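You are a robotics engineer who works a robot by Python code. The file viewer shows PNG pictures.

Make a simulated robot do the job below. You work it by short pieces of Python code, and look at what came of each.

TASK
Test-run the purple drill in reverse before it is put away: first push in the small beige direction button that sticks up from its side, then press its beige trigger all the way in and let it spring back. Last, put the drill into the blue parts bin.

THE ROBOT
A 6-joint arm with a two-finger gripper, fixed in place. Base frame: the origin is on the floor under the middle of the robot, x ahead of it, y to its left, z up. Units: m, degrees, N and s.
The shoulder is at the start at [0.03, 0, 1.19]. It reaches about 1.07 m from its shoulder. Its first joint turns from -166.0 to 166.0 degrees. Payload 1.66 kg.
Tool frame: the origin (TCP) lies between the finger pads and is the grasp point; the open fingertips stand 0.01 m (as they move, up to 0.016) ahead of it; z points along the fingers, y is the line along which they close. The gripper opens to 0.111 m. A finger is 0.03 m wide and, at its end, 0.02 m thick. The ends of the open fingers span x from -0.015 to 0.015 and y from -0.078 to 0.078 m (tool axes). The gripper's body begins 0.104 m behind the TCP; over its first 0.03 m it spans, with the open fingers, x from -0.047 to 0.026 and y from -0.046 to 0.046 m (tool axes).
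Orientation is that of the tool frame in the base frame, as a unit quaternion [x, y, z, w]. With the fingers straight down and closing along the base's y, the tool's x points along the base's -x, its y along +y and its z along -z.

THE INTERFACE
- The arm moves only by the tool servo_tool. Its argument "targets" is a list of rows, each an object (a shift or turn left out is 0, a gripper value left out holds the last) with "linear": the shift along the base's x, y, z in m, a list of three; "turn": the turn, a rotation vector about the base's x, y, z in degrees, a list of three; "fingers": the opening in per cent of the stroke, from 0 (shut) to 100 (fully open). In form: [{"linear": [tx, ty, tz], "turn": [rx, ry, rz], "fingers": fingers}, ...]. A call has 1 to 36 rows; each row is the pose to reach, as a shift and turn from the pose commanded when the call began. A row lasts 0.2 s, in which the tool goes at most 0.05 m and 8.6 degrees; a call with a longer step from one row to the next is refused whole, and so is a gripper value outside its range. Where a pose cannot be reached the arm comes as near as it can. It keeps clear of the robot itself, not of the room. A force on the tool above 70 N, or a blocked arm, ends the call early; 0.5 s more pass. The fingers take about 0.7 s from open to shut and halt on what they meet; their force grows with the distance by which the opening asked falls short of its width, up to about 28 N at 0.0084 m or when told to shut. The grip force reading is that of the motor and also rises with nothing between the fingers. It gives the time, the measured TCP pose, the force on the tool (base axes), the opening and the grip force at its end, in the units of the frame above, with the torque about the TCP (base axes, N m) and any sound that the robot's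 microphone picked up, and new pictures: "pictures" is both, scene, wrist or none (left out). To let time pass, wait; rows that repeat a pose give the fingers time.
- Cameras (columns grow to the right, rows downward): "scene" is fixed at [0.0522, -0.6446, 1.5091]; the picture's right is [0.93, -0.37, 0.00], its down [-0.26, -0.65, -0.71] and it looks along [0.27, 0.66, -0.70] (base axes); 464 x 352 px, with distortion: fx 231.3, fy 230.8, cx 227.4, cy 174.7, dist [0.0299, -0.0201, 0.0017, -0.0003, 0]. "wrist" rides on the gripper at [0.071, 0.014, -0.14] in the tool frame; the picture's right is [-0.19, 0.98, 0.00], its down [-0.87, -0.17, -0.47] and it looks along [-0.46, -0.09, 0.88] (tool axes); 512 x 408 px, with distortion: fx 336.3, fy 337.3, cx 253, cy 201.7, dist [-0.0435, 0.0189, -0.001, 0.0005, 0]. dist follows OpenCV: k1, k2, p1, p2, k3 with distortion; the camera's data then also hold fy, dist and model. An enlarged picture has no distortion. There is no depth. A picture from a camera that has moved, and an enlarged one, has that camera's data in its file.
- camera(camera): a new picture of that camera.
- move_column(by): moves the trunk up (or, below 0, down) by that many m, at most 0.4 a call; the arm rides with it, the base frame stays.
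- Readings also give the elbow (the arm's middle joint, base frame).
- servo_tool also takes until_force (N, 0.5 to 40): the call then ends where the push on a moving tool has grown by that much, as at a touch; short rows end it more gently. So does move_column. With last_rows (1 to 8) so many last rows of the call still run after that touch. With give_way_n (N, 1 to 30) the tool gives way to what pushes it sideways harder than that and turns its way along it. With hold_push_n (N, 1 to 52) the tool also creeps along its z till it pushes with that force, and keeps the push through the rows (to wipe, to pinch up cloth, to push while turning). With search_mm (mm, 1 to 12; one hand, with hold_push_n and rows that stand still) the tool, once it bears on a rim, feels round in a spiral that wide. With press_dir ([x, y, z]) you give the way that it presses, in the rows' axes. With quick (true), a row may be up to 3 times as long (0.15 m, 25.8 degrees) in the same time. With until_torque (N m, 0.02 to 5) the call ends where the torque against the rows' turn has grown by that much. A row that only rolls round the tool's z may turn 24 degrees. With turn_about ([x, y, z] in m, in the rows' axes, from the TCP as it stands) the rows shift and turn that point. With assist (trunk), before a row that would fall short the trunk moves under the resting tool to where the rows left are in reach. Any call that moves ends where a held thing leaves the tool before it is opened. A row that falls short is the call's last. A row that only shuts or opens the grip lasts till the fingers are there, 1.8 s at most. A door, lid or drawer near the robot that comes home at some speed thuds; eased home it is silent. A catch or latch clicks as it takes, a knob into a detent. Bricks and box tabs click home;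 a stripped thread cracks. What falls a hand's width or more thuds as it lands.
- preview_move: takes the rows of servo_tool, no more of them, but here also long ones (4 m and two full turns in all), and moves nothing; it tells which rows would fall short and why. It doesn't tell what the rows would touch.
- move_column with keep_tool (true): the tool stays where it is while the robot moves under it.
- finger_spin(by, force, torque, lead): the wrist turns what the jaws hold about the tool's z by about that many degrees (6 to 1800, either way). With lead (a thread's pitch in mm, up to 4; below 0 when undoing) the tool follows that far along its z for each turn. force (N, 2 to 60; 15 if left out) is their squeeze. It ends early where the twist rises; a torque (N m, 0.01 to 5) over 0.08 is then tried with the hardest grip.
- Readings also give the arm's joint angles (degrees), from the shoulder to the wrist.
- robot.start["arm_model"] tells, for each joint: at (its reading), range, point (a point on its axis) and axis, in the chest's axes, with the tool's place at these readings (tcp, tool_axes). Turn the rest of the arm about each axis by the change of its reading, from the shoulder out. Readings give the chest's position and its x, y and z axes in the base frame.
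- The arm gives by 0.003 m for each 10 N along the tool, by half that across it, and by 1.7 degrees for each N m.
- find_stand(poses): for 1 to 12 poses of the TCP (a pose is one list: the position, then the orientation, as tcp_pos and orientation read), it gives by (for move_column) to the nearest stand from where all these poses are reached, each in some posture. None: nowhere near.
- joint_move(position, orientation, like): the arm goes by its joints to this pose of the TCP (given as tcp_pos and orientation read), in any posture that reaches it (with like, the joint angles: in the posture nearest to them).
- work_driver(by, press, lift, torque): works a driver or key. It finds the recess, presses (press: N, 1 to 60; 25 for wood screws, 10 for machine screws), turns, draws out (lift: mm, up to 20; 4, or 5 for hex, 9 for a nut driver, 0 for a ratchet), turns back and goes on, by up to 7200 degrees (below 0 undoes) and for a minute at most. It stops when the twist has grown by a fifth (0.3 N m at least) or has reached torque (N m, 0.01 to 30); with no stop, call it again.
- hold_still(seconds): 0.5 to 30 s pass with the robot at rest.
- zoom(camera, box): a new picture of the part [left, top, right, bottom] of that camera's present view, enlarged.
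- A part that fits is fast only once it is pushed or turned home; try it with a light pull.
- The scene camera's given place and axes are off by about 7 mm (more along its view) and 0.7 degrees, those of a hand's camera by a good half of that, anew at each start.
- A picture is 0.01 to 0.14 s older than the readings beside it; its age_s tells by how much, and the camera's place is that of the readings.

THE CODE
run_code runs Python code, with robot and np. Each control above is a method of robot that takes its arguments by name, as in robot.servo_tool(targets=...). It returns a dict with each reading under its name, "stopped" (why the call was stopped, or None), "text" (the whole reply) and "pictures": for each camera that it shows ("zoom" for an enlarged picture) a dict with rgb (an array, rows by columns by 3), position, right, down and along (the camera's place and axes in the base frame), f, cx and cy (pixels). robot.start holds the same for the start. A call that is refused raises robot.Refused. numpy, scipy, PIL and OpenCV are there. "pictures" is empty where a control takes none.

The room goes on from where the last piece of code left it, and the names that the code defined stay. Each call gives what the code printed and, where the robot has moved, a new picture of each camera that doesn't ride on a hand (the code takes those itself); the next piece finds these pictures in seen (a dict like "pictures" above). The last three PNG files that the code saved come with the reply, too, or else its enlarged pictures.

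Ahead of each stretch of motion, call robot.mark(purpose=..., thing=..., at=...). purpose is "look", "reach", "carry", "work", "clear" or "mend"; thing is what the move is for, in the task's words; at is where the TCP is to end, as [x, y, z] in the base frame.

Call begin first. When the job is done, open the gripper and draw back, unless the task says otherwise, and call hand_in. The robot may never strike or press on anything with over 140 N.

Request:
begin()

```text
The code runs in /workdir/runs/start0.
t: 0.0
tcp_pos: [0.3715, -0.0582, 1.1816]
orientation: [0.0, 1.0, 0.001, 0.001]
contact_force: [0.3, 0.1, 0.1]
moment: [0.0, 0.01, -0.02]
width: 0.1107
finger_force: 0.2
joint angles: [9.6, -11.8, 0.0, 111.0, 0.0, 90.0, -9.6]
elbow: [-0.0454, 0.0105, 1.5535]
trunk travel left (down, up): [-0.187, 0.403]
chest position: [-0.0005, -0.0001, 1.1895]
chest axes: [[1.0, 0.0004, 0.0], [-0.0004, 1.0, 0.0], [0.0, 0.0, 1.0]]
at 0 s; pictures: scene
```

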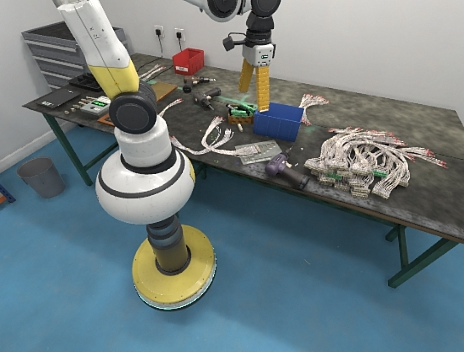

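```python
from PIL import Image
import cv2
print(robot.start.keys())
print(robot.start['arm_model'])
def save(p,name,scale=1):
    im=Image.fromarray(p['rgb'].astype(np.uint8))
    if scale!=1: im=im.resize((int(im.width*scale),int(im.height*scale)),Image.LANCZOS)
    im.save(name)
def info(p): print({k:(v if k!='rgb' else v.shape) for k,v in p.items()})
z1=robot.zoom(camera='scene',box=[220,85,350,200])['pictures']['zoom']; save(z1,'z1.png'); info(z1)
z2=robot.zoom(camera='scene',box=[255,140,325,195])['pictures']['zoom']; save(z2,'z2.png'); info(z2)
w0=robot.camera(camera='wrist')['pictures']['wrist']; save(w0,'w0.png',2); info(w0)
```

```text
dict_keys(['stopped', 'text', 't', 'tcp_pos', 'orientation', 'contact_force', 'moment', 'width', 'finger_force', 'joint angles', 'elbow', 'trunk travel left (down, up)', 'chest position', 'chest axes', 'pictures', 'arm_model'])
{'at': [9.58, -11.81, 0.0, 111.02, 0.0, 90.0, -9.61], 'range': [[-164.0, 164.0], [-52.0, 84.0], [0.0, 0.0], [28.0, 167.0], [-164.0, 164.0], [-115.0, 115.0], [-172.0, 172.0]], 'point': [[0.03, 0.0, -0.1675], [0.03, 0.0, 0.0], [0.0073, 0.0038, 0.1099], [-0.0455, 0.0128, 0.3665], [0.2726, -0.041, 0.2425], [0.3712, -0.0576, 0.2425], [0.3712, -0.0576, 0.1775]], 'axis': [[0.0, 0.0, -1.0], [0.0, 0.0, 0.0], [0.0, 0.0, 0.0], [0.0, 0.0, 0.0], [0.9861, -0.1665, 0.0], [0.1665, 0.986, -0.0001], [0.0, -0.0001, -1.0]], 'slides': [False, False, False, False, False, False, False], 'tcp': [0.3712, -0.0576, -0.0073], 'tool_axes': [[-1.0, -0.0004, 0.0], [-0.0005, 1.0, -0.0001], [0.0, -0.0001, -1.0]]}
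{'position': array([ 0.0522, -0.6446,  1.5091]), 'right': array([ 0.9274, -0.374 ,  0.    ]), 'down': array([-0.2628, -0.6517, -0.7114]), 'along': array([ 0.2661,  0.6598, -0.7027]), 'f': 712.8, 'cx': 55.6, 'cy': 276.2, 'age_s': 0.082, 'rgb': (354, 464, 3)}
{'position': array([ 0.0522, -0.6446,  1.5091]), 'right': array([ 0.9274, -0.374 ,  0.    ]), 'down': array([-0.2628, -0.6517, -0.7114]), 'along': array([ 0.2661,  0.6598, -0.7027]), 'f': 1488.7, 'cx': -169.6, 'cy': 223.6, 'age_s': 0.082, 'rgb': (354, 464, 3)}
{'position': array([ 0.2993, -0.0428,  1.3224]), 'right': array([0.1889, 0.982 , 0.001 ]), 'down': array([ 0.8657, -0.167 ,  0.4718]), 'along': array([ 0.4635, -0.0882, -0.8817]), 'f': 336.3, 'cx': 253.0, 'cy': 201.7, 'fy': 337.3, 'dist': array([-0.0435,  0.0189, -0.001 ,  0.0005,  0.    ]), 'model': 'radial', 'age_s': 0.071, 'rgb': (408, 512, 3)}
at 0 s; pictures: z1.png, z2.png, w0.png
```

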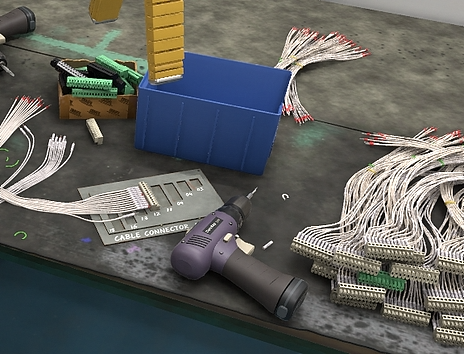

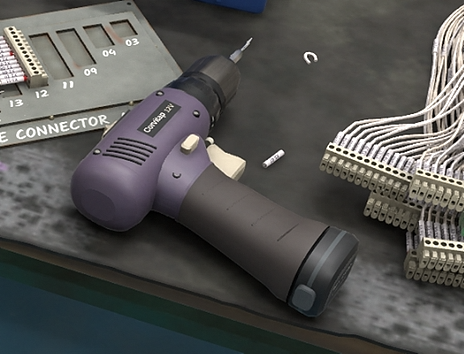

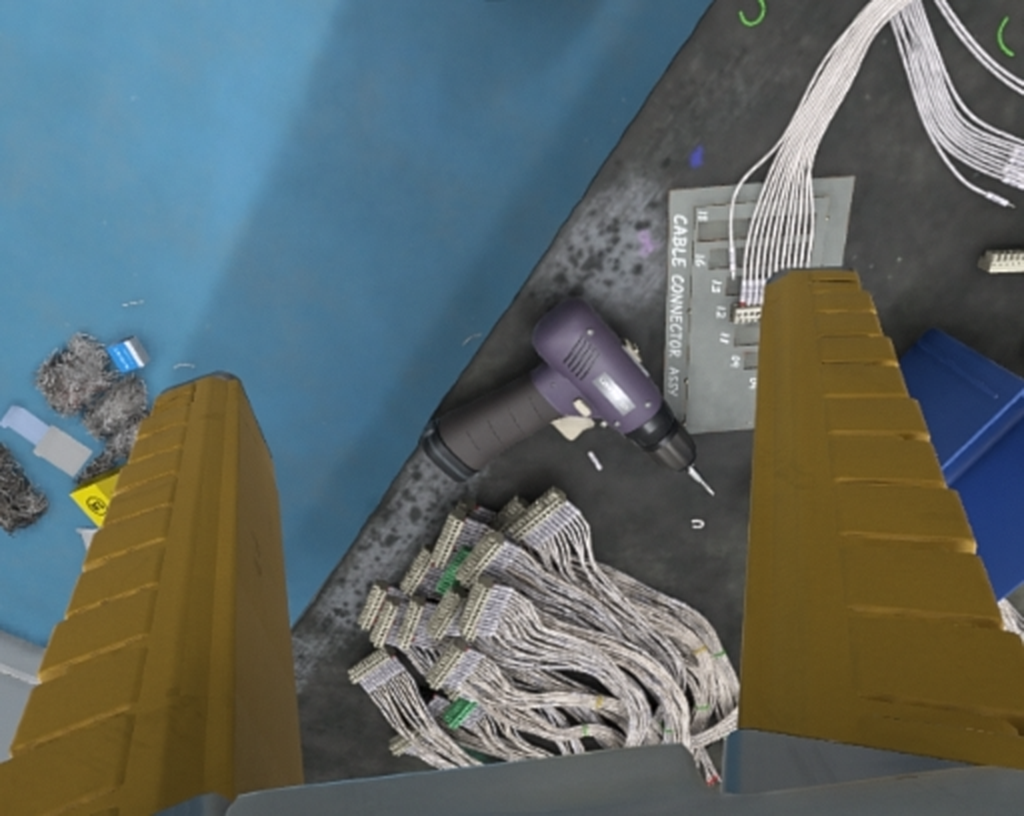

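```python
z3=robot.zoom(camera='wrist',box=[200,140,370,275])['pictures']['zoom']; save(z3,'z3.png',2); info(z3)
z4=robot.zoom(camera='wrist',box=[255,175,330,235])['pictures']['zoom']; save(z4,'z4.png',2); info(z4)
save(z2,'z2.png',2)
```

```text
{'position': array([ 0.2993, -0.0428,  1.3224]), 'right': array([0.1889, 0.982 , 0.001 ]), 'down': array([ 0.8657, -0.167 ,  0.4718]), 'along': array([ 0.4635, -0.0882, -0.8817]), 'f': 1007.0, 'cx': 159.2, 'cy': 186.9, 'age_s': 0.071, 'rgb': (410, 512, 3)}
{'position': array([ 0.2993, -0.0428,  1.3224]), 'right': array([0.1889, 0.982 , 0.001 ]), 'down': array([ 0.8657, -0.167 ,  0.4718]), 'along': array([ 0.4635, -0.0882, -0.8817]), 'f': 2289.6, 'cx': -13.7, 'cy': 182.0, 'age_s': 0.071, 'rgb': (410, 512, 3)}
at 0 s; pictures: z3.png, z4.png, z2.png
```

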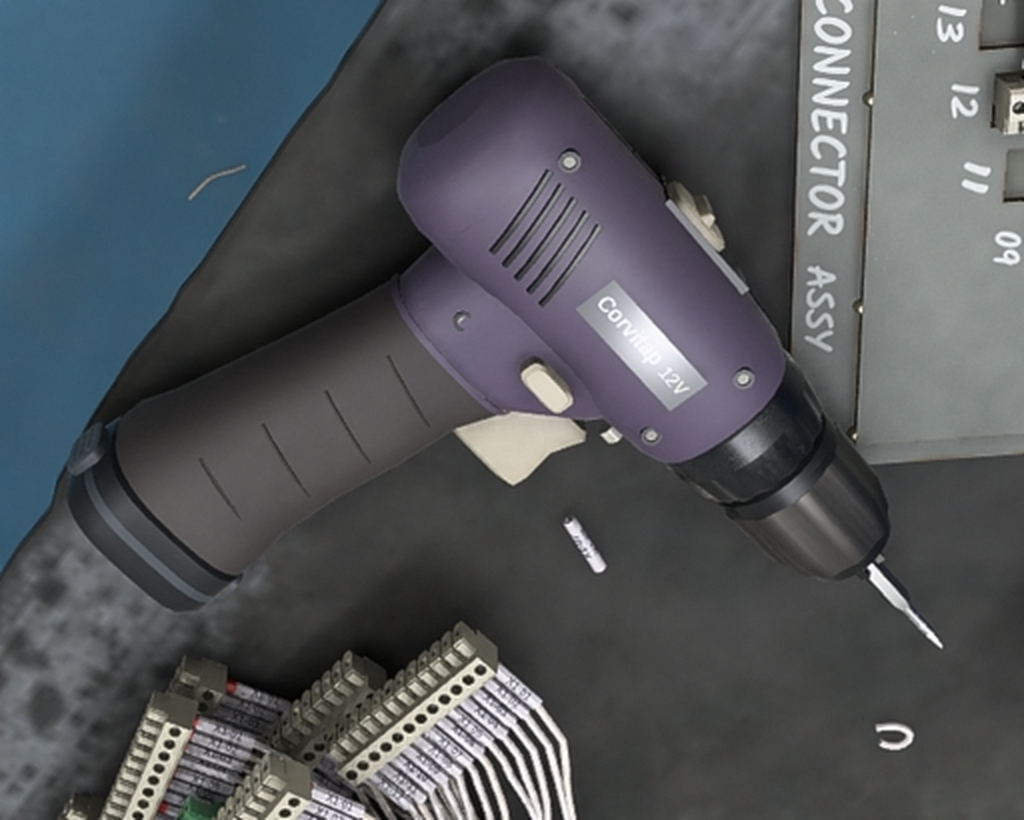

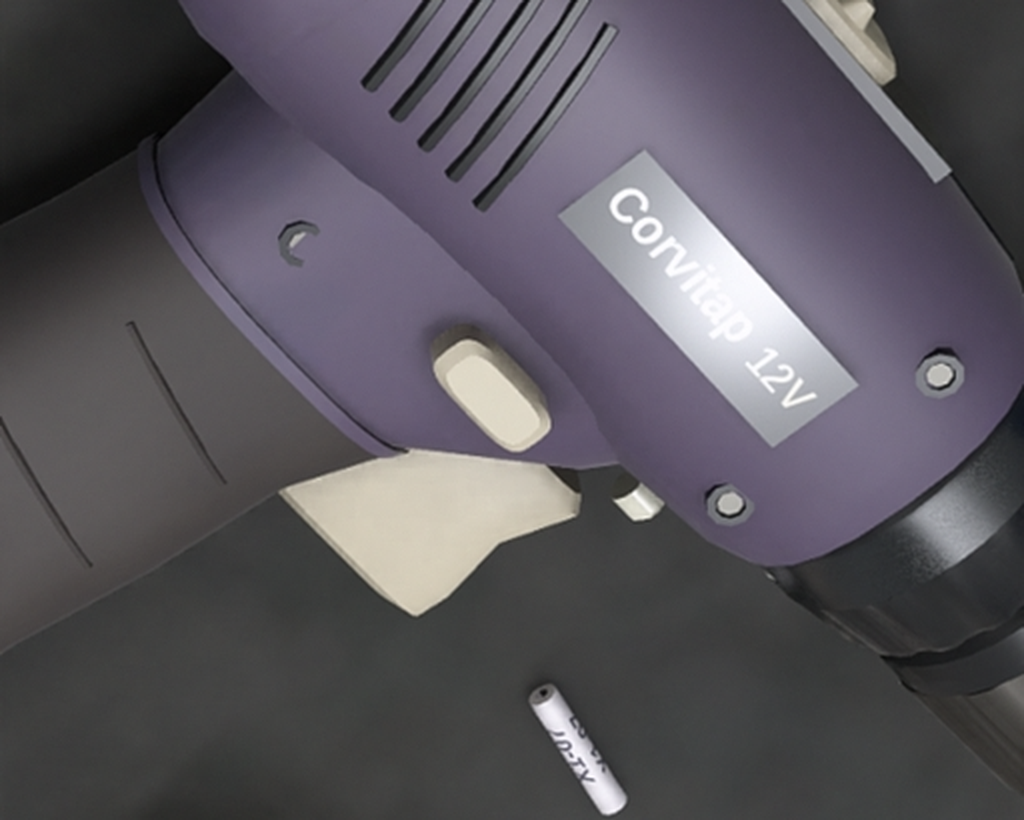

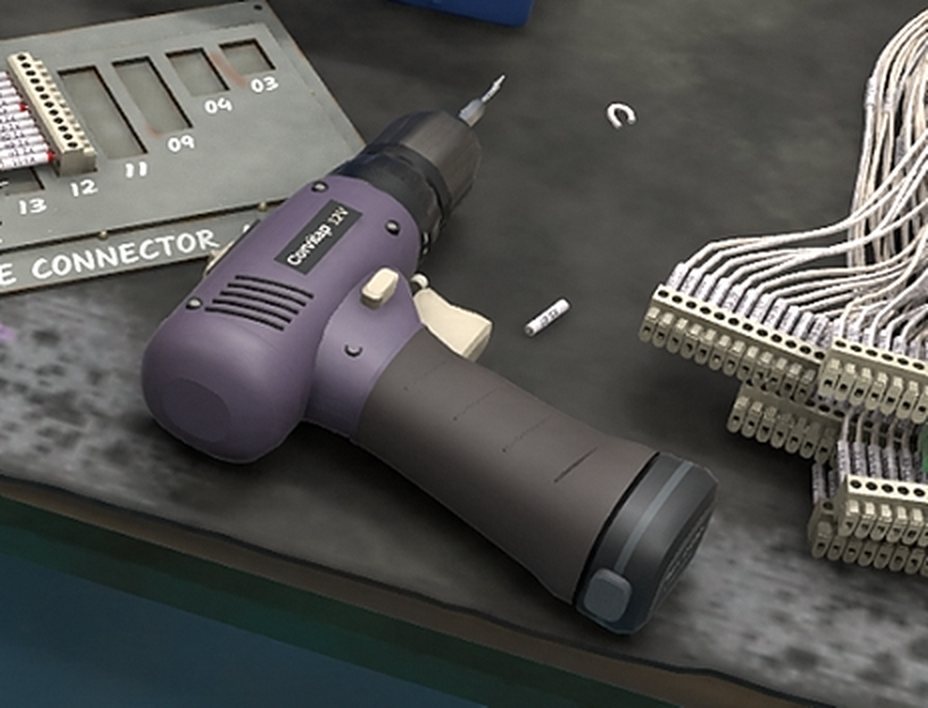

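```python
def ray(p,uv,s=1):
    u,v=(uv[0]+0.5)/s-0.5,(uv[1]+0.5)/s-0.5
    if 'dist' in p:
        K=np.array([[p['f'],0,p['cx']],[0,p['fy'],p['cy']],[0,0,1]])
        x,y=cv2.undistortPoints(np.array([[[u,v]]],float),K,np.array(p['dist'])).ravel()
    else: x,y=(u-p['cx'])/p['f'],(v-p['cy'])/p['f']
    d=x*np.array(p['right'])+y*np.array(p['down'])+np.array(p['along'])
    return np.array(p['position']),d/np.linalg.norm(d)
def tri(*rs):
    A=np.zeros((3,3));b=np.zeros(3)
    for o,d in rs:
        M=np.eye(3)-np.outer(d,d);A+=M;b+=M@o
    x=np.linalg.solve(A,b)
    return x,[np.linalg.norm(np.cross(x-o,d)) for o,d in rs]
def onz(r,z):
    o,d=r; return o+d*(z-o[2])/d[2]
def proj(p,X,s=1):
    d=np.array(X)-p['position']; x,y,z=d@p['right'],d@p['down'],d@p['along']
    if 'dist' in p:
        K=np.array([[p['f'],0,p['cx']],[0,p['fy'],p['cy']],[0,0,1]])
        uv=cv2.projectPoints(np.array([[x,y,z]]),np.zeros(3),np.zeros(3),K,np.array(p['dist']))[0].ravel()
    else: uv=np.array([p['cx']+p['f']*x/z,p['cy']+p['f']*y/z])
    return (uv+0.5)*s-0.5
np.set_printoptions(precision=4,suppress=True)
F={'screw_rear':((569,161),(194,303)),'screw_ft':((743,378),(319,187)),'screw_fb':((650,435),(392,227)),'screw_h':((462,320),(353,350)),
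'button':((547,388),(380,283)),'bit':((941,647),(503,76)),'clip':((895,737),(620,113)),'sleeve':((585,545),(547,317)),'trig':((514,485),(491,325)),
'lab1':((614,280),(274,257)),'lab2':((708,384),(333,199)),'lab3':((671,411),(362,215)),'lab4':((576,310),(305,274))}
for k,(a,b) in F.items():
    x,e=tri(ray(z3,a,2),ray(z2,b,2)); print(k,x,np.array(e))
z5=robot.zoom(camera='scene',box=[245,90,315,150])['pictures']['zoom']; save(z5,'z5.png',2); info(z5)
z6=robot.zoom(camera='wrist',box=[380,140,512,330])['pictures']['zoom']; save(z6,'z6.png',2); info(z6)
```

```text
screw_rear [ 0.503  -0.0154  0.8363] [0.0025 0.0025]
screw_ft [0.575  0.0229 0.8358] [0.0029 0.0029]
screw_fb [ 0.5887 -0.004   0.8344] [0.0031 0.0031]
screw_h [ 0.5459 -0.0498  0.8298] [0.003 0.003]
button [ 0.5672 -0.0301  0.8368] [0.003 0.003]
bit [0.6926 0.077  0.8136] [0.0035 0.0035]
clip [0.7451 0.0661 0.7889] [0.0041 0.0041]
sleeve [ 0.6503 -0.0249  0.7896] [0.0039 0.0039]
trig [ 0.6086 -0.0435  0.8153] [0.0038 0.0038]
lab1 [ 0.5372 -0.0085  0.8402] [0.0023 0.0023]
lab2 [0.574  0.013  0.8381] [0.0026 0.0026]
lab3 [0.58   0.0023 0.8378] [0.0033 0.0033]
lab4 [ 0.5437 -0.0194  0.8396] [0.003 0.003]
{'position': array([ 0.0522, -0.6446,  1.5091]), 'right': array([ 0.9274, -0.374 ,  0.    ]), 'down': array([-0.2628, -0.6517, -0.7114]), 'along': array([ 0.2661,  0.6598, -0.7027]), 'f': 1367.8, 'cx': -78.1, 'cy': 500.8, 'age_s': 0.082, 'rgb': (354, 464, 3)}
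{'position': array([ 0.2993, -0.0428,  1.3224]), 'right': array([0.1889, 0.982 , 0.001 ]), 'down': array([ 0.8657, -0.167 ,  0.4718]), 'along': array([ 0.4635, -0.0882, -0.8817]), 'f': 711.2, 'cx': -52.3, 'cy': 132.1, 'age_s': 0.071, 'rgb': (410, 512, 3)}
at 0 s; pictures: z5.png, z6.png
```

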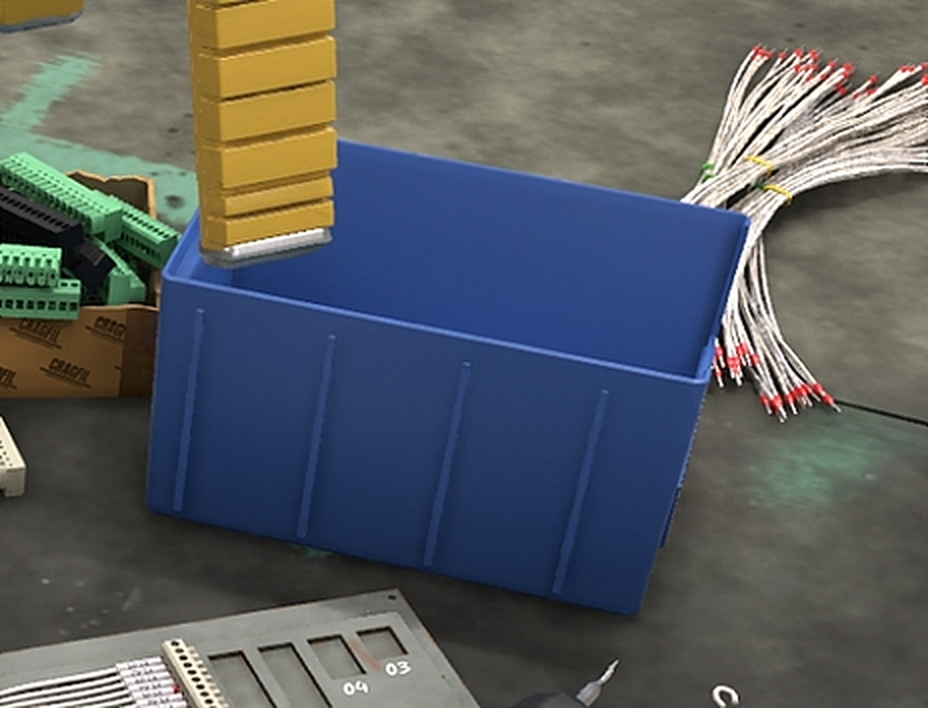

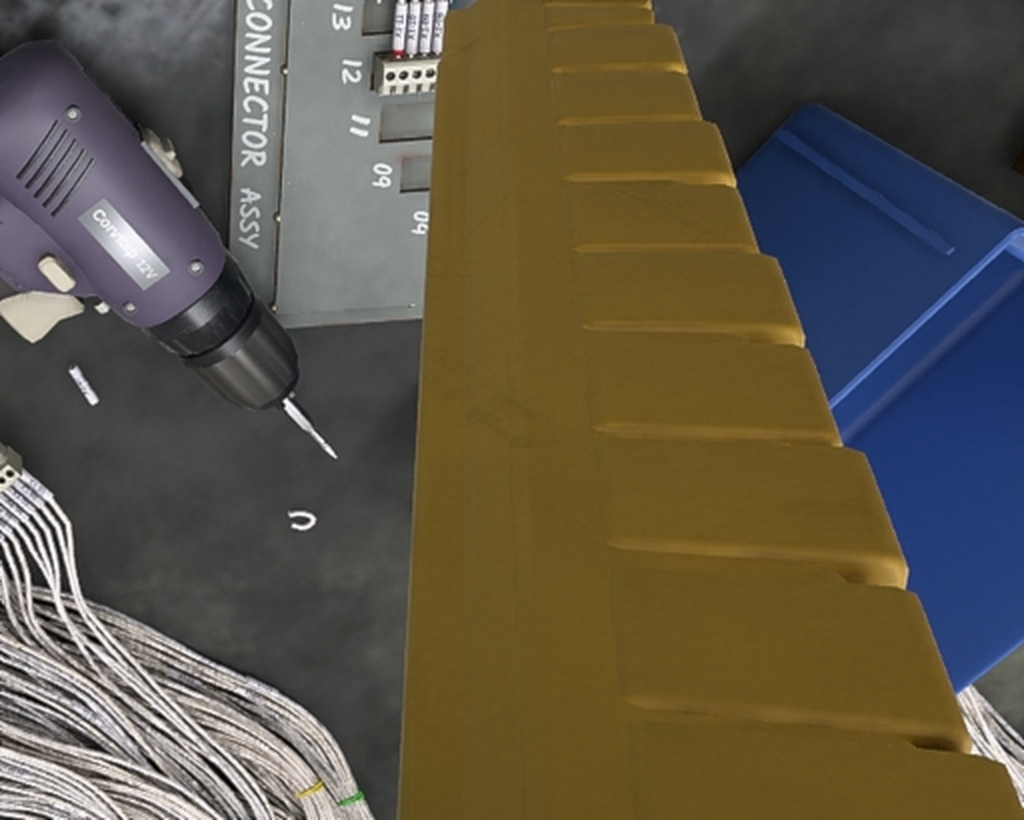

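```python
print('bin bottom', tri(ray(z6,(813,103),2),ray(z5,(148,508),2)))
print('bin top', tri(ray(z6,(1018,232),2),ray(z5,(165,275),2)))
for k,uv in {'bl':(148,508),'br':(638,615),'brr':(665,545)}.items(): print(k,onz(ray(z5,uv,2),0.787))
for zt in (0.92,0.93,0.94):
  for k,uv in {'tl':(165,275),'tr':(705,382),'trr':(749,215),'tback':(338,142)}.items(): print(zt,k,onz(ray(z5,uv,2),zt))
# ortho picture of the drill at mid-plane
def ortho(p,z,x0,x1,y0,y1,res=0.0004,R=None,c=None):
    xs=np.arange(x0,x1,res);ys=np.arange(y1,y0,-res)
    X,Y=np.meshgrid(xs,ys)
    if R is not None:
        X,Y=c[0]+R[0,0]*X+R[0,1]*Y,c[1]+R[1,0]*X+R[1,1]*Y
    P=np.stack([X,Y,np.full_like(X,z)],-1)-p['position']
    zz=P@p['along'];x=(P@p['right'])/zz;y=(P@p['down'])/zz
    if 'dist' in p:
        k1,k2,p1,p2,k3=p['dist'];r2=x*x+y*y;rad=1+k1*r2+k2*r2*r2
        x,y=x*rad+2*p1*x*y+p2*(r2+2*x*x),y*rad+p1*(r2+2*y*y)+2*p2*x*y
    u=p['cx']+p['f']*x;v=p['cy']+p.get('fy',p['f'])*y
    im=cv2.remap(p['rgb'].astype(np.uint8),u.astype(np.float32),v.astype(np.float32),cv2.INTER_CUBIC)
    return im
def grid(im,x0,x1,y0,y1,res,step=0.02):
    im=im.copy(); ov=im.copy()
    for x in np.arange(np.ceil(x0/step)*step,x1,step):
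        u=int(round((x-x0)/res));cv2.line(ov,(u,0),(u,im.shape[0]),(255,255,0),1);cv2.putText(ov,'%d'%round(x*1000),(u+2,12),0,0.4,(255,255,255),1)
    for y in np.arange(np.ceil(y0/step)*step,y1,step):
        v=int(round((y1-y)/res));cv2.line(ov,(0,v),(im.shape[1],v),(255,255,0),1);cv2.putText(ov,'%d'%round(y*1000),(2,v-2),0,0.4,(255,255,255),1)
    return cv2.addWeighted(im,0.5,ov,0.5,0)
a=np.radians(30);Rd=np.array([[np.cos(a),-np.sin(a)],[np.sin(a),np.cos(a)]]);c=np.array([0.5672,-0.0301])
im=grid(ortho(z3,0.813,-0.1,0.2,-0.16,0.1,0.0003,Rd,c),-0.1,0.2,-0.16,0.1,0.0003)
Image.fromarray(im).save('o.png')
```

```text
bin bottom (array([0.5764, 0.2797, 0.7881]), [np.float64(0.0010945504727260902), np.float64(0.0010945504727260654)])
bin top (array([0.5722, 0.2764, 0.91  ]), [np.float64(0.0010342273837039549), np.float64(0.001034227383704015)])
bl [0.576  0.2809 0.787 ]
br [0.7387 0.1272 0.787 ]
brr [0.7798 0.1674 0.787 ]
0.92 tl [0.5622 0.2606 0.92  ]
0.92 tr [0.724 0.106 0.92 ]
0.92 trr [0.8192 0.2114 0.92  ]
0.92 tback [0.6869 0.3358 0.92  ]
0.93 tl [0.5536 0.2452 0.93  ]
0.93 tr [0.7126 0.0932 0.93  ]
0.93 trr [0.8062 0.1968 0.93  ]
0.93 tback [0.6761 0.3191 0.93  ]
0.94 tl [0.5449 0.2298 0.94  ]
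0.94 tr [0.7012 0.0805 0.94  ]
0.94 trr [0.7932 0.1823 0.94  ]
0.94 tback [0.6653 0.3025 0.94  ]
at 0 s; pictures: o.png
```

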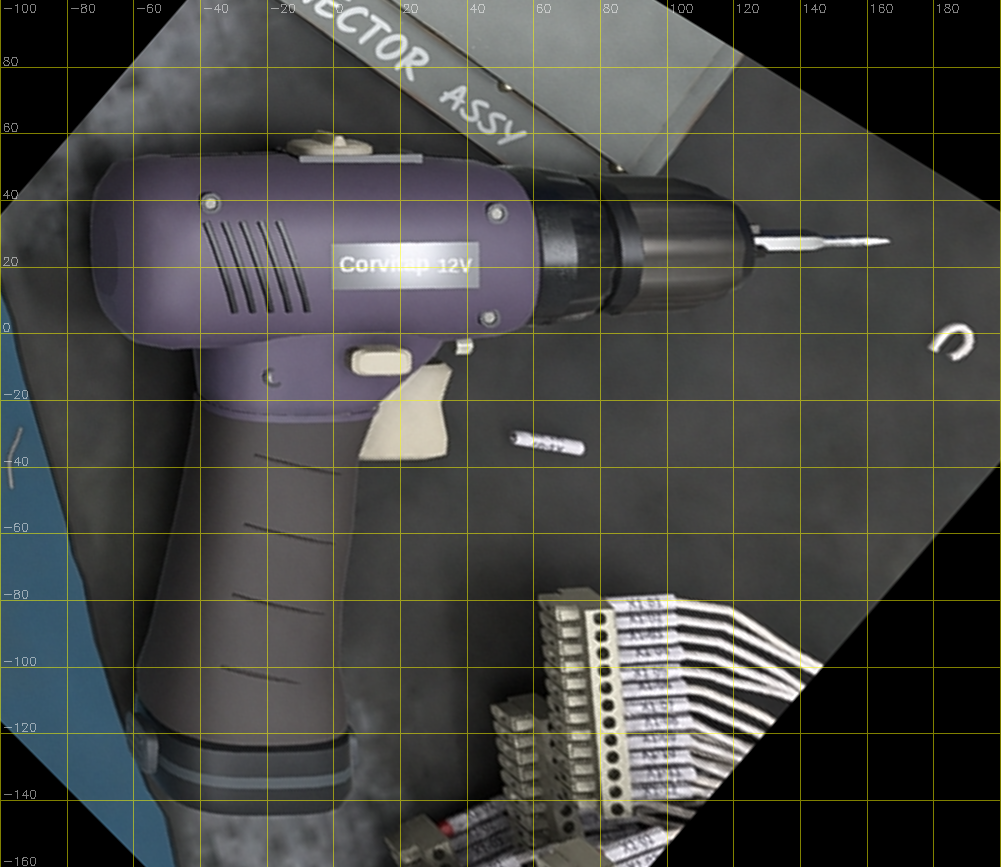

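```python
z7=robot.zoom(camera='scene',box=[215,35,295,120])['pictures']['zoom']; save(z7,'z7.png',2)
z8=robot.zoom(camera='scene',box=[232,78,278,115])['pictures']['zoom']; save(z8,'z8.png',2)
s0=robot.camera(camera='scene')['pictures']['scene']; save(s0,'s0.png',2.5)
```

```text
at 0 s; pictures: z7.png, z8.png, s0.png
```

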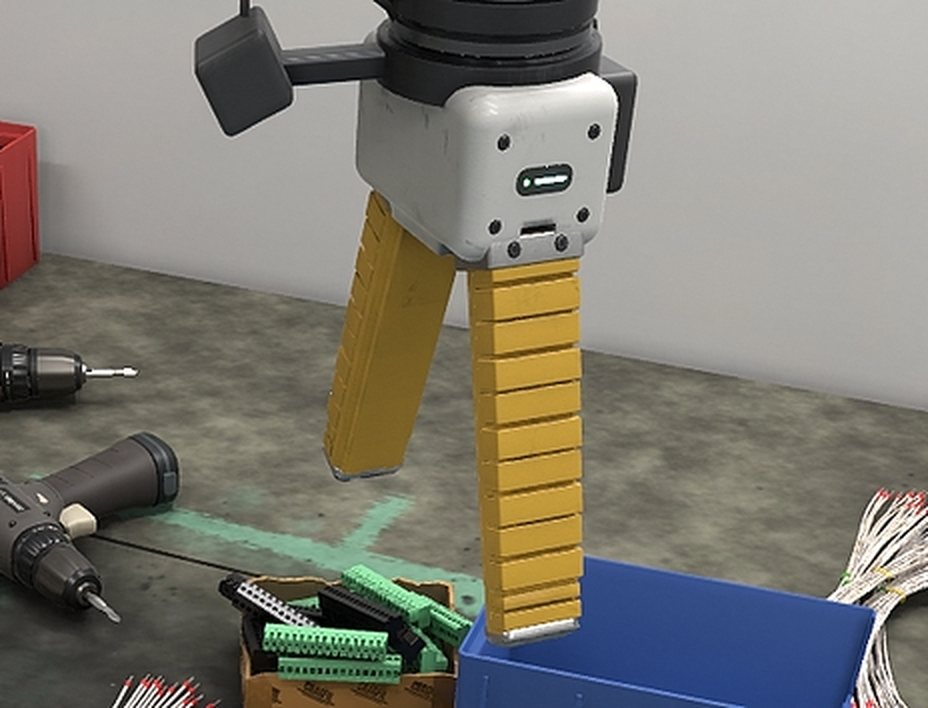

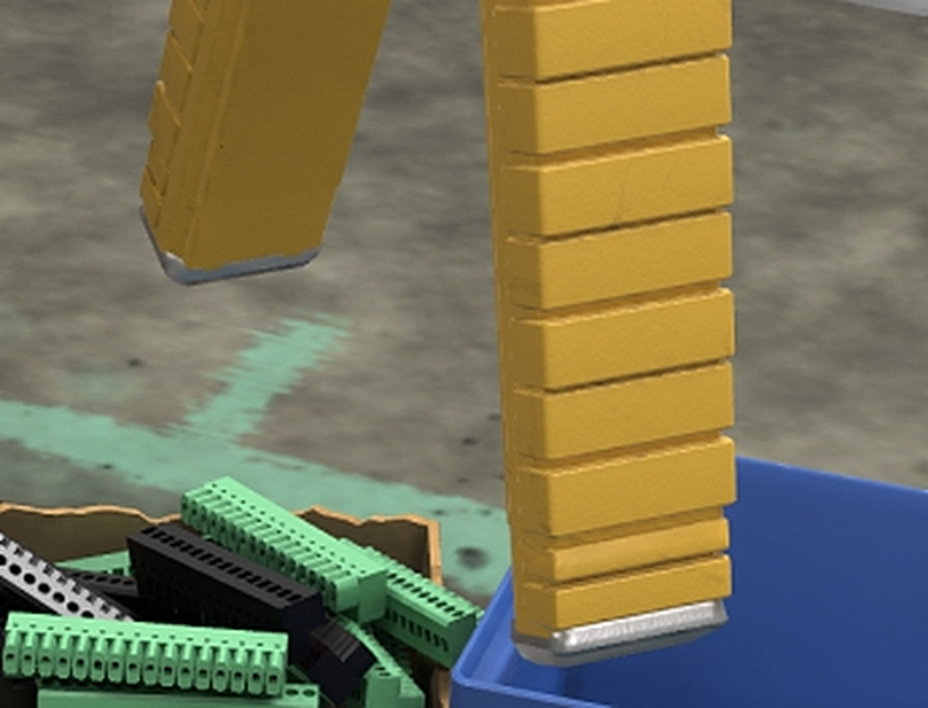

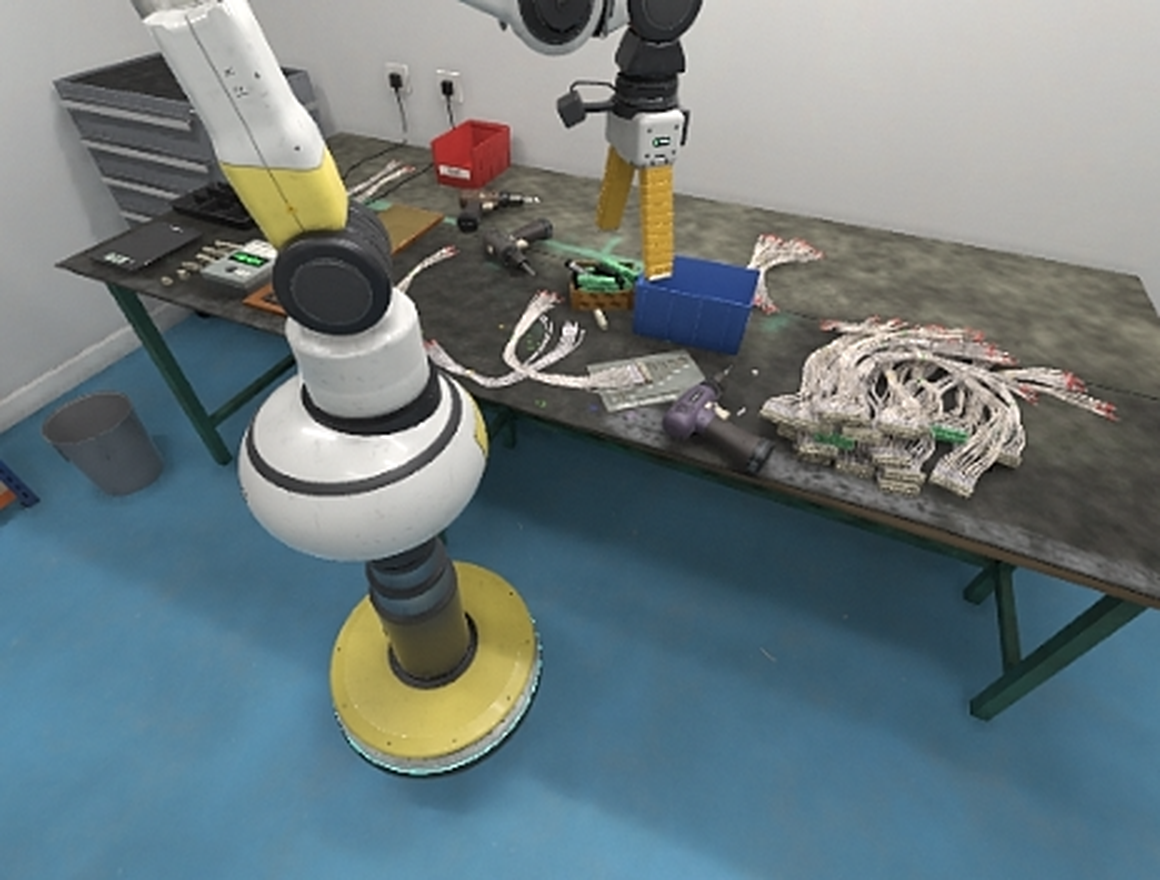

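```python
z9=robot.zoom(camera='scene',box=[165,42,215,80])['pictures']['zoom']; save(z9,'z9.png',2)
z10=robot.zoom(camera='scene',box=[280,102,320,145])['pictures']['zoom']; save(z10,'z10.png',2)
z11=robot.zoom(camera='scene',box=[272,152,298,174])['pictures']['zoom']; save(z11,'z11.png',2); info(z11)
```

```text
{'position': array([ 0.0522, -0.6446,  1.5091]), 'right': array([ 0.9274, -0.374 ,  0.    ]), 'down': array([-0.2628, -0.6517, -0.7114]), 'along': array([ 0.2661,  0.6598, -0.7027]), 'f': 3551.2, 'cx': -651.0, 'cy': 357.6, 'age_s': 0.082, 'rgb': (354, 464, 3)}
at 0 s; pictures: z9.png, z10.png, z11.png
```

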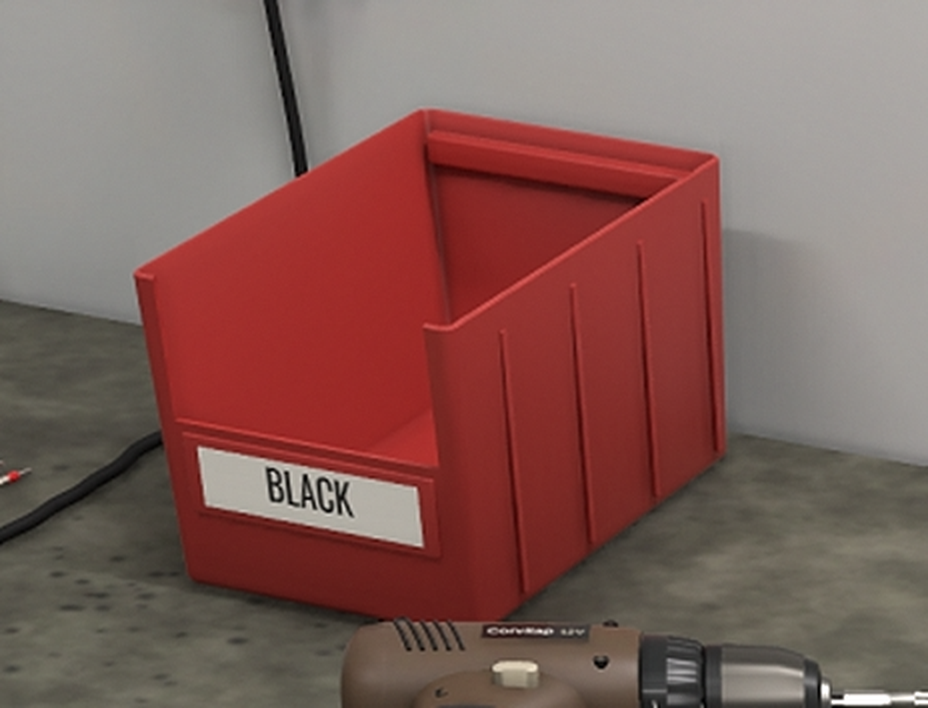

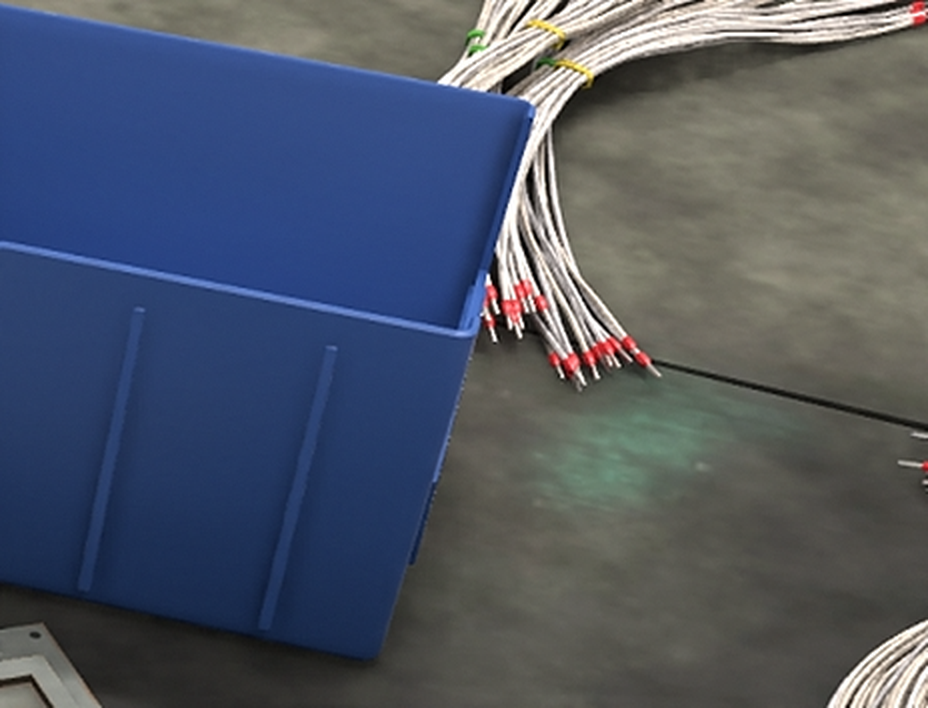

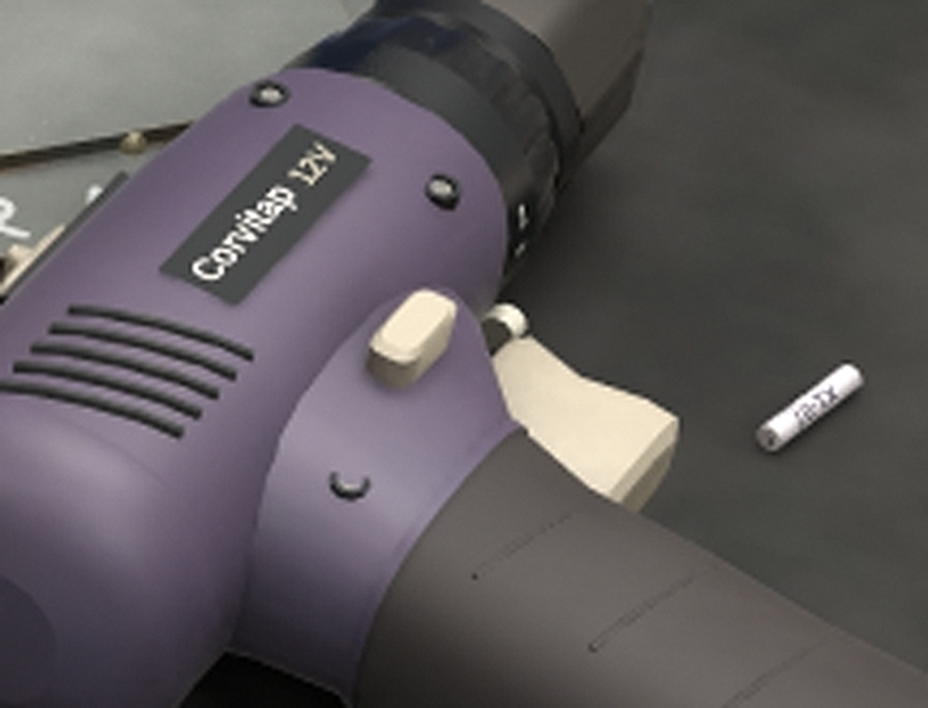

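```python
from scipy.spatial.transform import Rotation as Rot, Slerp
from scipy.interpolate import CubicSpline
ez=np.array([0,0,1.])
def dirv(a): a=np.radians(a); return np.array([np.cos(a),np.sin(a),0])
def toolR(yaw_y,lean=0):
    # tool y along yaw_y ; lean>0: body leans toward tool +x side
    y=dirv(yaw_y); x0=dirv(yaw_y+90); l=np.radians(lean)
    z=-np.cos(l)*ez-np.sin(l)*x0; x=np.cross(y,z)
    return Rot.from_matrix(np.stack([x,y,z],1))
cmd={'p':np.array(robot.start['tcp_pos']),'R':Rot.from_quat(robot.start['orientation']),'f':100.}
def rows_from(poses):
    out=[]
    for p,R,f in poses:
        r={'linear':[float(v) for v in p-cmd['p']],'turn':[float(v) for v in (R*cmd['R'].inv()).as_rotvec(degrees=True)]}
        if f is not None: r['fingers']=float(np.clip(f,0,100))
        out.append(r)
    return out
def path(wps,vstep=0.035,astep=7,f=None,frange=(0,1),nmin=2,ease=True):
    P=[cmd['p']]+[np.array(w[0],float) for w in wps];Rs=[cmd['R']]+[w[1] for w in wps]
    d=[max(np.linalg.norm(P[i+1]-P[i])/vstep,np.degrees((Rs[i+1]*Rs[i].inv()).magnitude())/astep,1e-3) for i in range(len(wps))]
    t=np.r_[0,np.cumsum(d)];T=t[-1]
    from scipy.interpolate import PchipInterpolator
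    sp=PchipInterpolator(t,np.array(P));sl=Slerp(t,Rot.concatenate(Rs))
    n=max(nmin,int(np.ceil(T*(1.25 if ease else 1))));out=[]
    for i in range(1,n+1):
        s=i/n; e=0.5*s+0.5*(3*s*s-2*s**3) if ease else s
        ff=None if f is None else cmd['f']+(f-cmd['f'])*np.clip((s-frange[0])/(frange[1]-frange[0]),0,1)
        out.append((sp(e*T),sl(min(e*T,T)),ff))
    return out
def show(r): print({k:r.get(k) for k in ('stopped','t','tcp_pos','orientation','contact_force','moment','width','finger_force','joint angles')}, [l for l in r['text'].split('\n') if 'sound' in l.lower() or 'hear' in l.lower()])
def run(poses,**kw):
    r=robot.servo_tool(targets=rows_from(poses),**kw)
    if r['stopped']: cmd['p']=np.array(r['tcp_pos']);cmd['R']=Rot.from_quat(r['orientation'])
    else: cmd['p']=np.array(poses[-1][0]);cmd['R']=poses[-1][1]
    for p in poses:
        if p[2] is not None: cmd['f']=p[2]
    show(r); return r
ex,ey=dirv(30),dirv(120)
B=np.array([0.5672,-0.0301,0.8368])
Rp=toolR(30,15)
tipc=np.array([0.011,0,0.015])
p1=B-Rp.apply(tipc)+ez*0.06
ps=path([(p1,Rp)],f=0,frange=(0.1,0.7))
print(len(ps),p1); print(robot.preview_move(targets=rows_from(ps))['text'])
# later poses
g=np.r_[c,0.813]+ex*-0.022+ey*-0.062
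for p,R in [(g,toolR(21,-40)),(np.array([0.66,0.26,0.90]),toolR(-50,10)),(np.array([0.66,0.26,1.05]),toolR(-50,10))]:
    print(robot.preview_move(targets=rows_from([(p,R,None)]))['text'])
```

```text
12 [ 0.5706 -0.0359  0.9141]
every row is in reach
every row is in reach
every row is in reach
every row is in reach
at 0 s; pictures: scene
```

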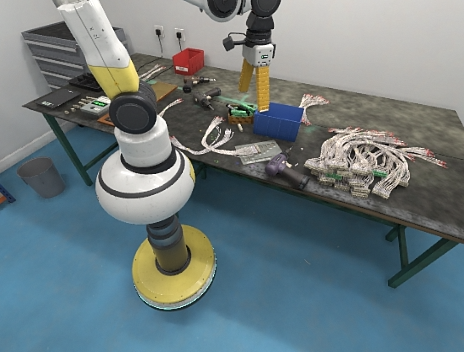

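```python
robot.mark(purpose='reach',thing='direction button of the purple drill',at=[float(v) for v in p1])
r=run(ps,pictures='wrist'); print(r['text'])
w1=r['pictures']['wrist']; save(w1,'w1.png',2); r1=r
print(proj(w1,B))
u,v=proj(w1,B)
a1=robot.zoom(camera='wrist',box=[int(u-100),int(v-70),int(u+100),int(v+90)])['pictures']['zoom']; save(a1,'a1.png',2)
a2=robot.zoom(camera='scene',box=[262,128,322,178])['pictures']['zoom']; save(a2,'a2.png',2)
```

```text
{'stopped': None, 't': 2.9, 'tcp_pos': [0.5727, -0.0336, 0.915], 'orientation': [0.495, 0.86, -0.067, 0.109], 'contact_force': [0.8, 0.6, 0.0], 'moment': [0.01, -0.02, 0.01], 'width': 0.0, 'finger_force': 20.8, 'joint angles': [-2.4, 42.8, 0.0, 153.1, -13.2, 83.4, 63.0]} []
t: 2.9
tcp_pos: [0.5727, -0.0336, 0.915]
orientation: [0.495, 0.86, -0.067, 0.109]
contact_force: [0.8, 0.6, 0.0]
moment: [0.01, -0.02, 0.01]
width: 0.0
finger_force: 20.8
joint angles: [-2.4, 42.8, 0.0, 153.1, -13.2, 83.4, 63.0]
elbow: [0.2865, 0.0127, 1.4633]
joints allow a turn about the tool's z of: [110.0, -230.0]
trunk travel left (down, up): [-0.187, 0.403]
chest position: [-0.0006, -0.0, 1.1895]
chest axes: [[1.0, 0.0, 0.0001], [0.0, 1.0, -0.0001], [-0.0001, 0.0001, 1.0]]
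[244.2516 108.6668]
at 3 s; pictures: scene, w1.png, a1.png, a2.png
```

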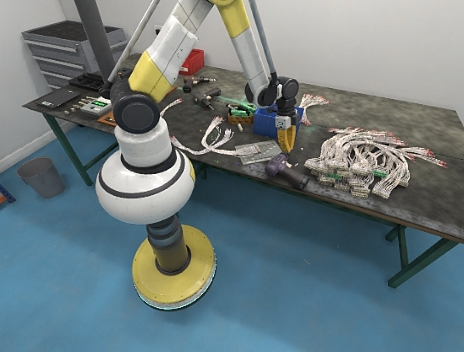

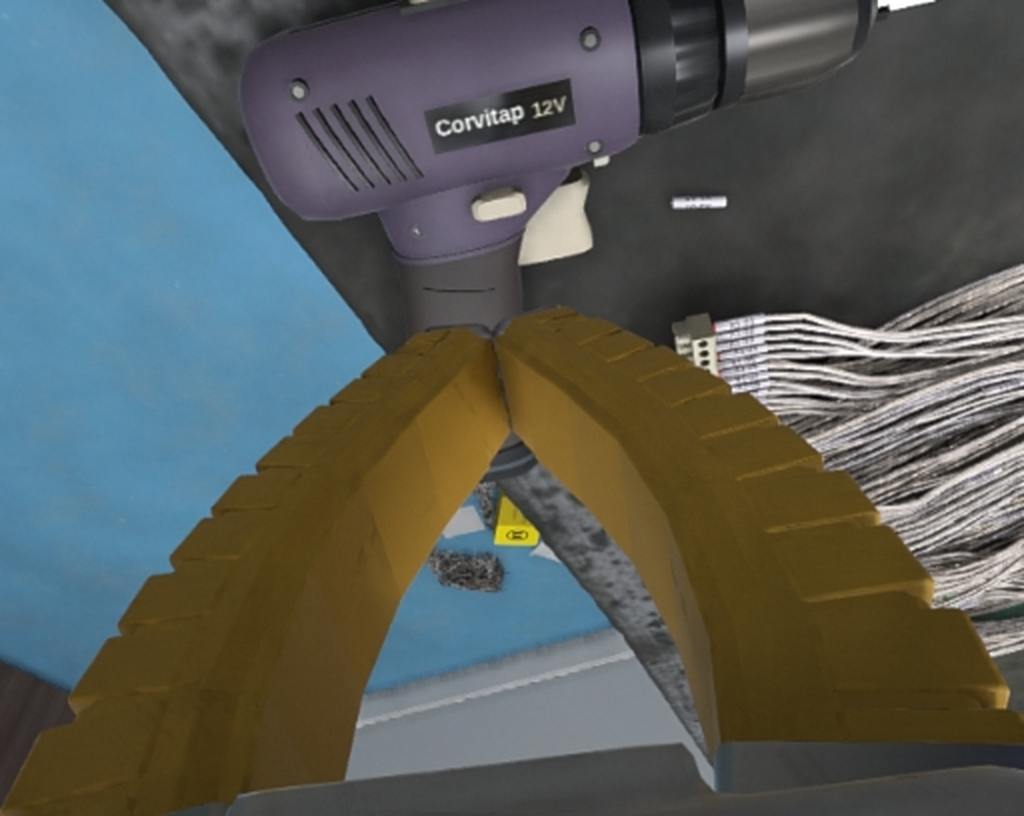

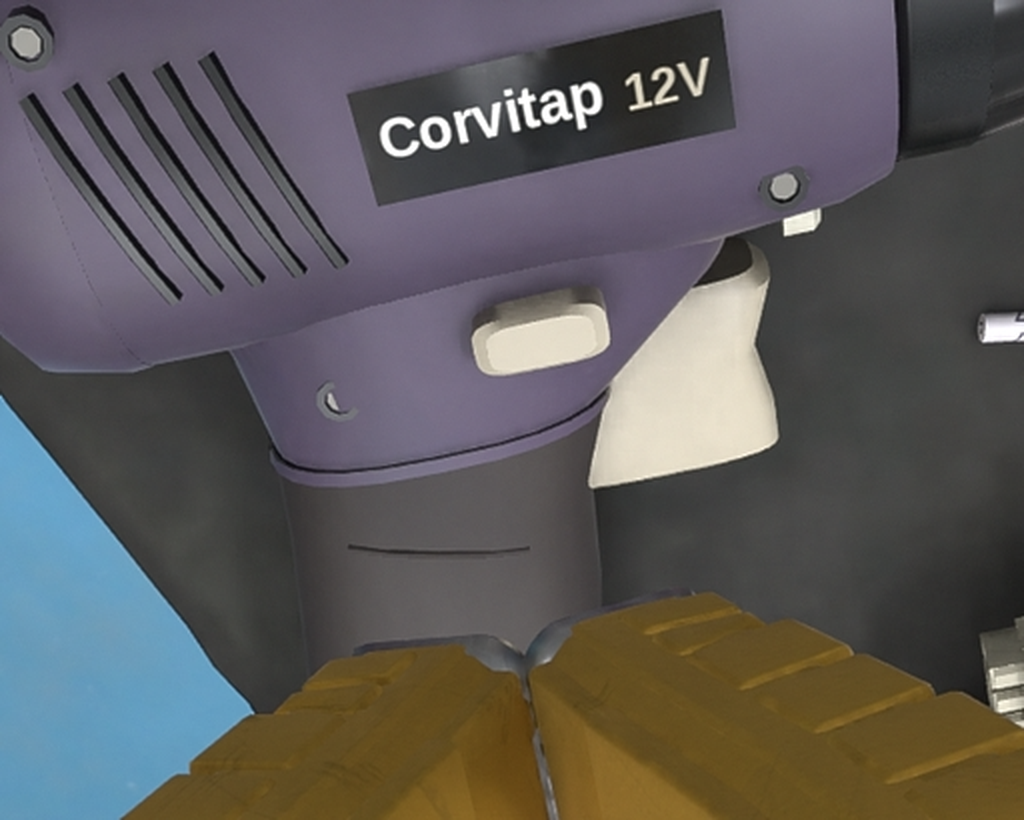

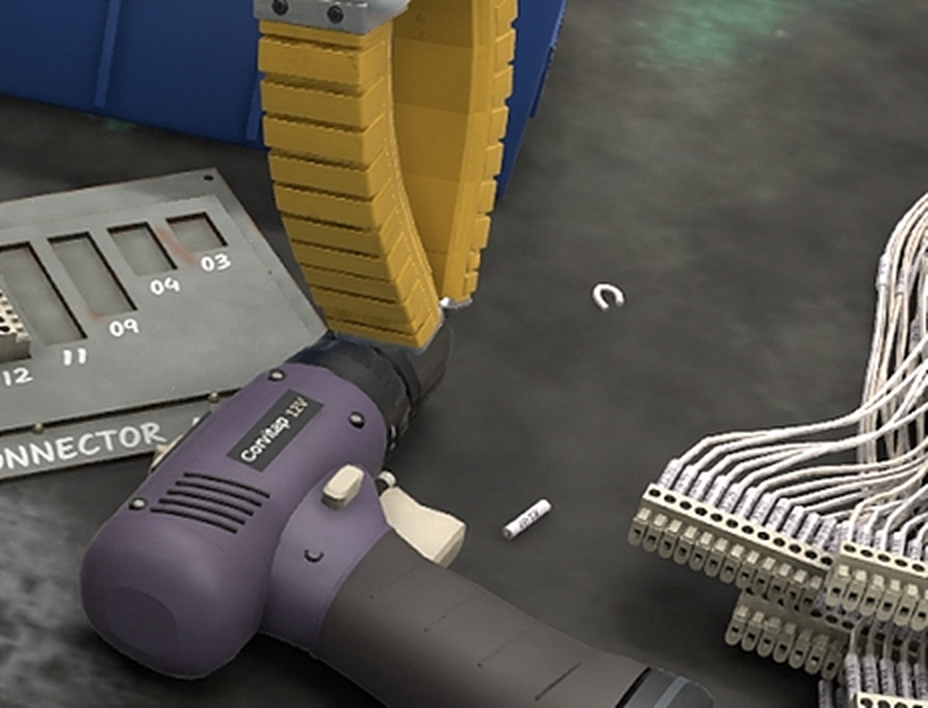

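```python
a3=robot.zoom(camera='scene',box=[277,142,297,158])['pictures']['zoom']; save(a3,'a3.png',2)
a4=robot.zoom(camera='wrist',box=[195,135,305,225])['pictures']['zoom']; save(a4,'a4.png',2)
rr=robot.camera(camera='wrist'); print(rr['text']); info(rr['pictures']['wrist']); info(w1); info(a1)
G={'screw_rear':(26,40),'screw_fb':(784,187),'screw_h':(338,401),'button':(541,343),'lab1':(347,94),'lab2':(722,9),'lab3':(736,127),'lab4':(379,206),'trig':(777,441)}
for k,uv in G.items():
    x,e=tri(ray(z3,F[k][0],2),ray(a1,uv,2)); x2,e2=tri(ray(z2,F[k][1],2),ray(a1,uv,2)); print(k,x,np.array(e),x2,np.array(e2))
print(tri(ray(z3,F['sleeve'][0],2),ray(w1,(699,202),2)))
```

```text
taken
{'position': array([0.5312, 0.0635, 1.0314]), 'right': array([0.9419, 0.3332, 0.0423]), 'down': array([ 0.218 , -0.7022,  0.6778]), 'along': array([ 0.2556, -0.6292, -0.7341]), 'f': 336.3, 'cx': 253.0, 'cy': 201.7, 'fy': 337.3, 'dist': array([-0.0435,  0.0189, -0.001 ,  0.0005,  0.    ]), 'model': 'radial', 'age_s': 0.081, 'rgb': (408, 512, 3)}
{'position': array([0.5312, 0.0635, 1.0314]), 'right': array([0.9419, 0.3332, 0.0423]), 'down': array([ 0.218 , -0.7022,  0.6778]), 'along': array([ 0.2556, -0.6292, -0.7341]), 'f': 336.3, 'cx': 253.0, 'cy': 201.7, 'fy': 337.3, 'dist': array([-0.0435,  0.0189, -0.001 ,  0.0005,  0.    ]), 'model': 'radial', 'age_s': 0.081, 'rgb': (408, 512, 3)}
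{'position': array([0.5312, 0.0635, 1.0314]), 'right': array([0.9419, 0.3332, 0.0423]), 'down': array([ 0.218 , -0.7022,  0.6778]), 'along': array([ 0.2556, -0.6292, -0.7341]), 'f': 851.0, 'cx': 279.2, 'cy': 418.3, 'age_s': 0.081, 'rgb': (410, 512, 3)}
screw_rear [ 0.5059 -0.0141  0.832 ] [0.0021 0.0021] [ 0.5039 -0.0119  0.8318] [0.0009 0.0009]
screw_fb [ 0.5939 -0.0029  0.8285] [0.002 0.002] [ 0.5903 -0.0005  0.8299] [0.0015 0.0015]
screw_h [ 0.5501 -0.0495  0.8246] [0.0018 0.0018] [ 0.5472 -0.0467  0.8254] [0.0016 0.0016]
button [ 0.5717 -0.0296  0.8319] [0.0017 0.0017] [ 0.5686 -0.0272  0.8327] [0.0017 0.0017]
lab1 [ 0.5407 -0.0072  0.8351] [0.002 0.002] [ 0.5386 -0.0048  0.8357] [0.0009 0.0009]
lab2 [0.5774 0.0144 0.8343] [0.0021 0.0021] [0.575  0.0163 0.834 ] [0.0009 0.0009]
lab3 [0.584  0.0033 0.8341] [0.002 0.002] [0.581  0.0053 0.8337] [0.0016 0.0016]
lab4 [ 0.5476 -0.0184  0.8349] [0.0021 0.0021] [ 0.5449 -0.0159  0.8351] [0.0014 0.0014]
trig [ 0.6143 -0.0434  0.81  ] [0.0019 0.0019] [ 0.6099 -0.0406  0.8111] [0.0022 0.0022]
(array([ 0.6578, -0.0245,  0.7817]), [np.float64(0.002173859010804472), np.float64(0.0021738590108044747)])
at 3 s; pictures: a3.png, a4.png
```

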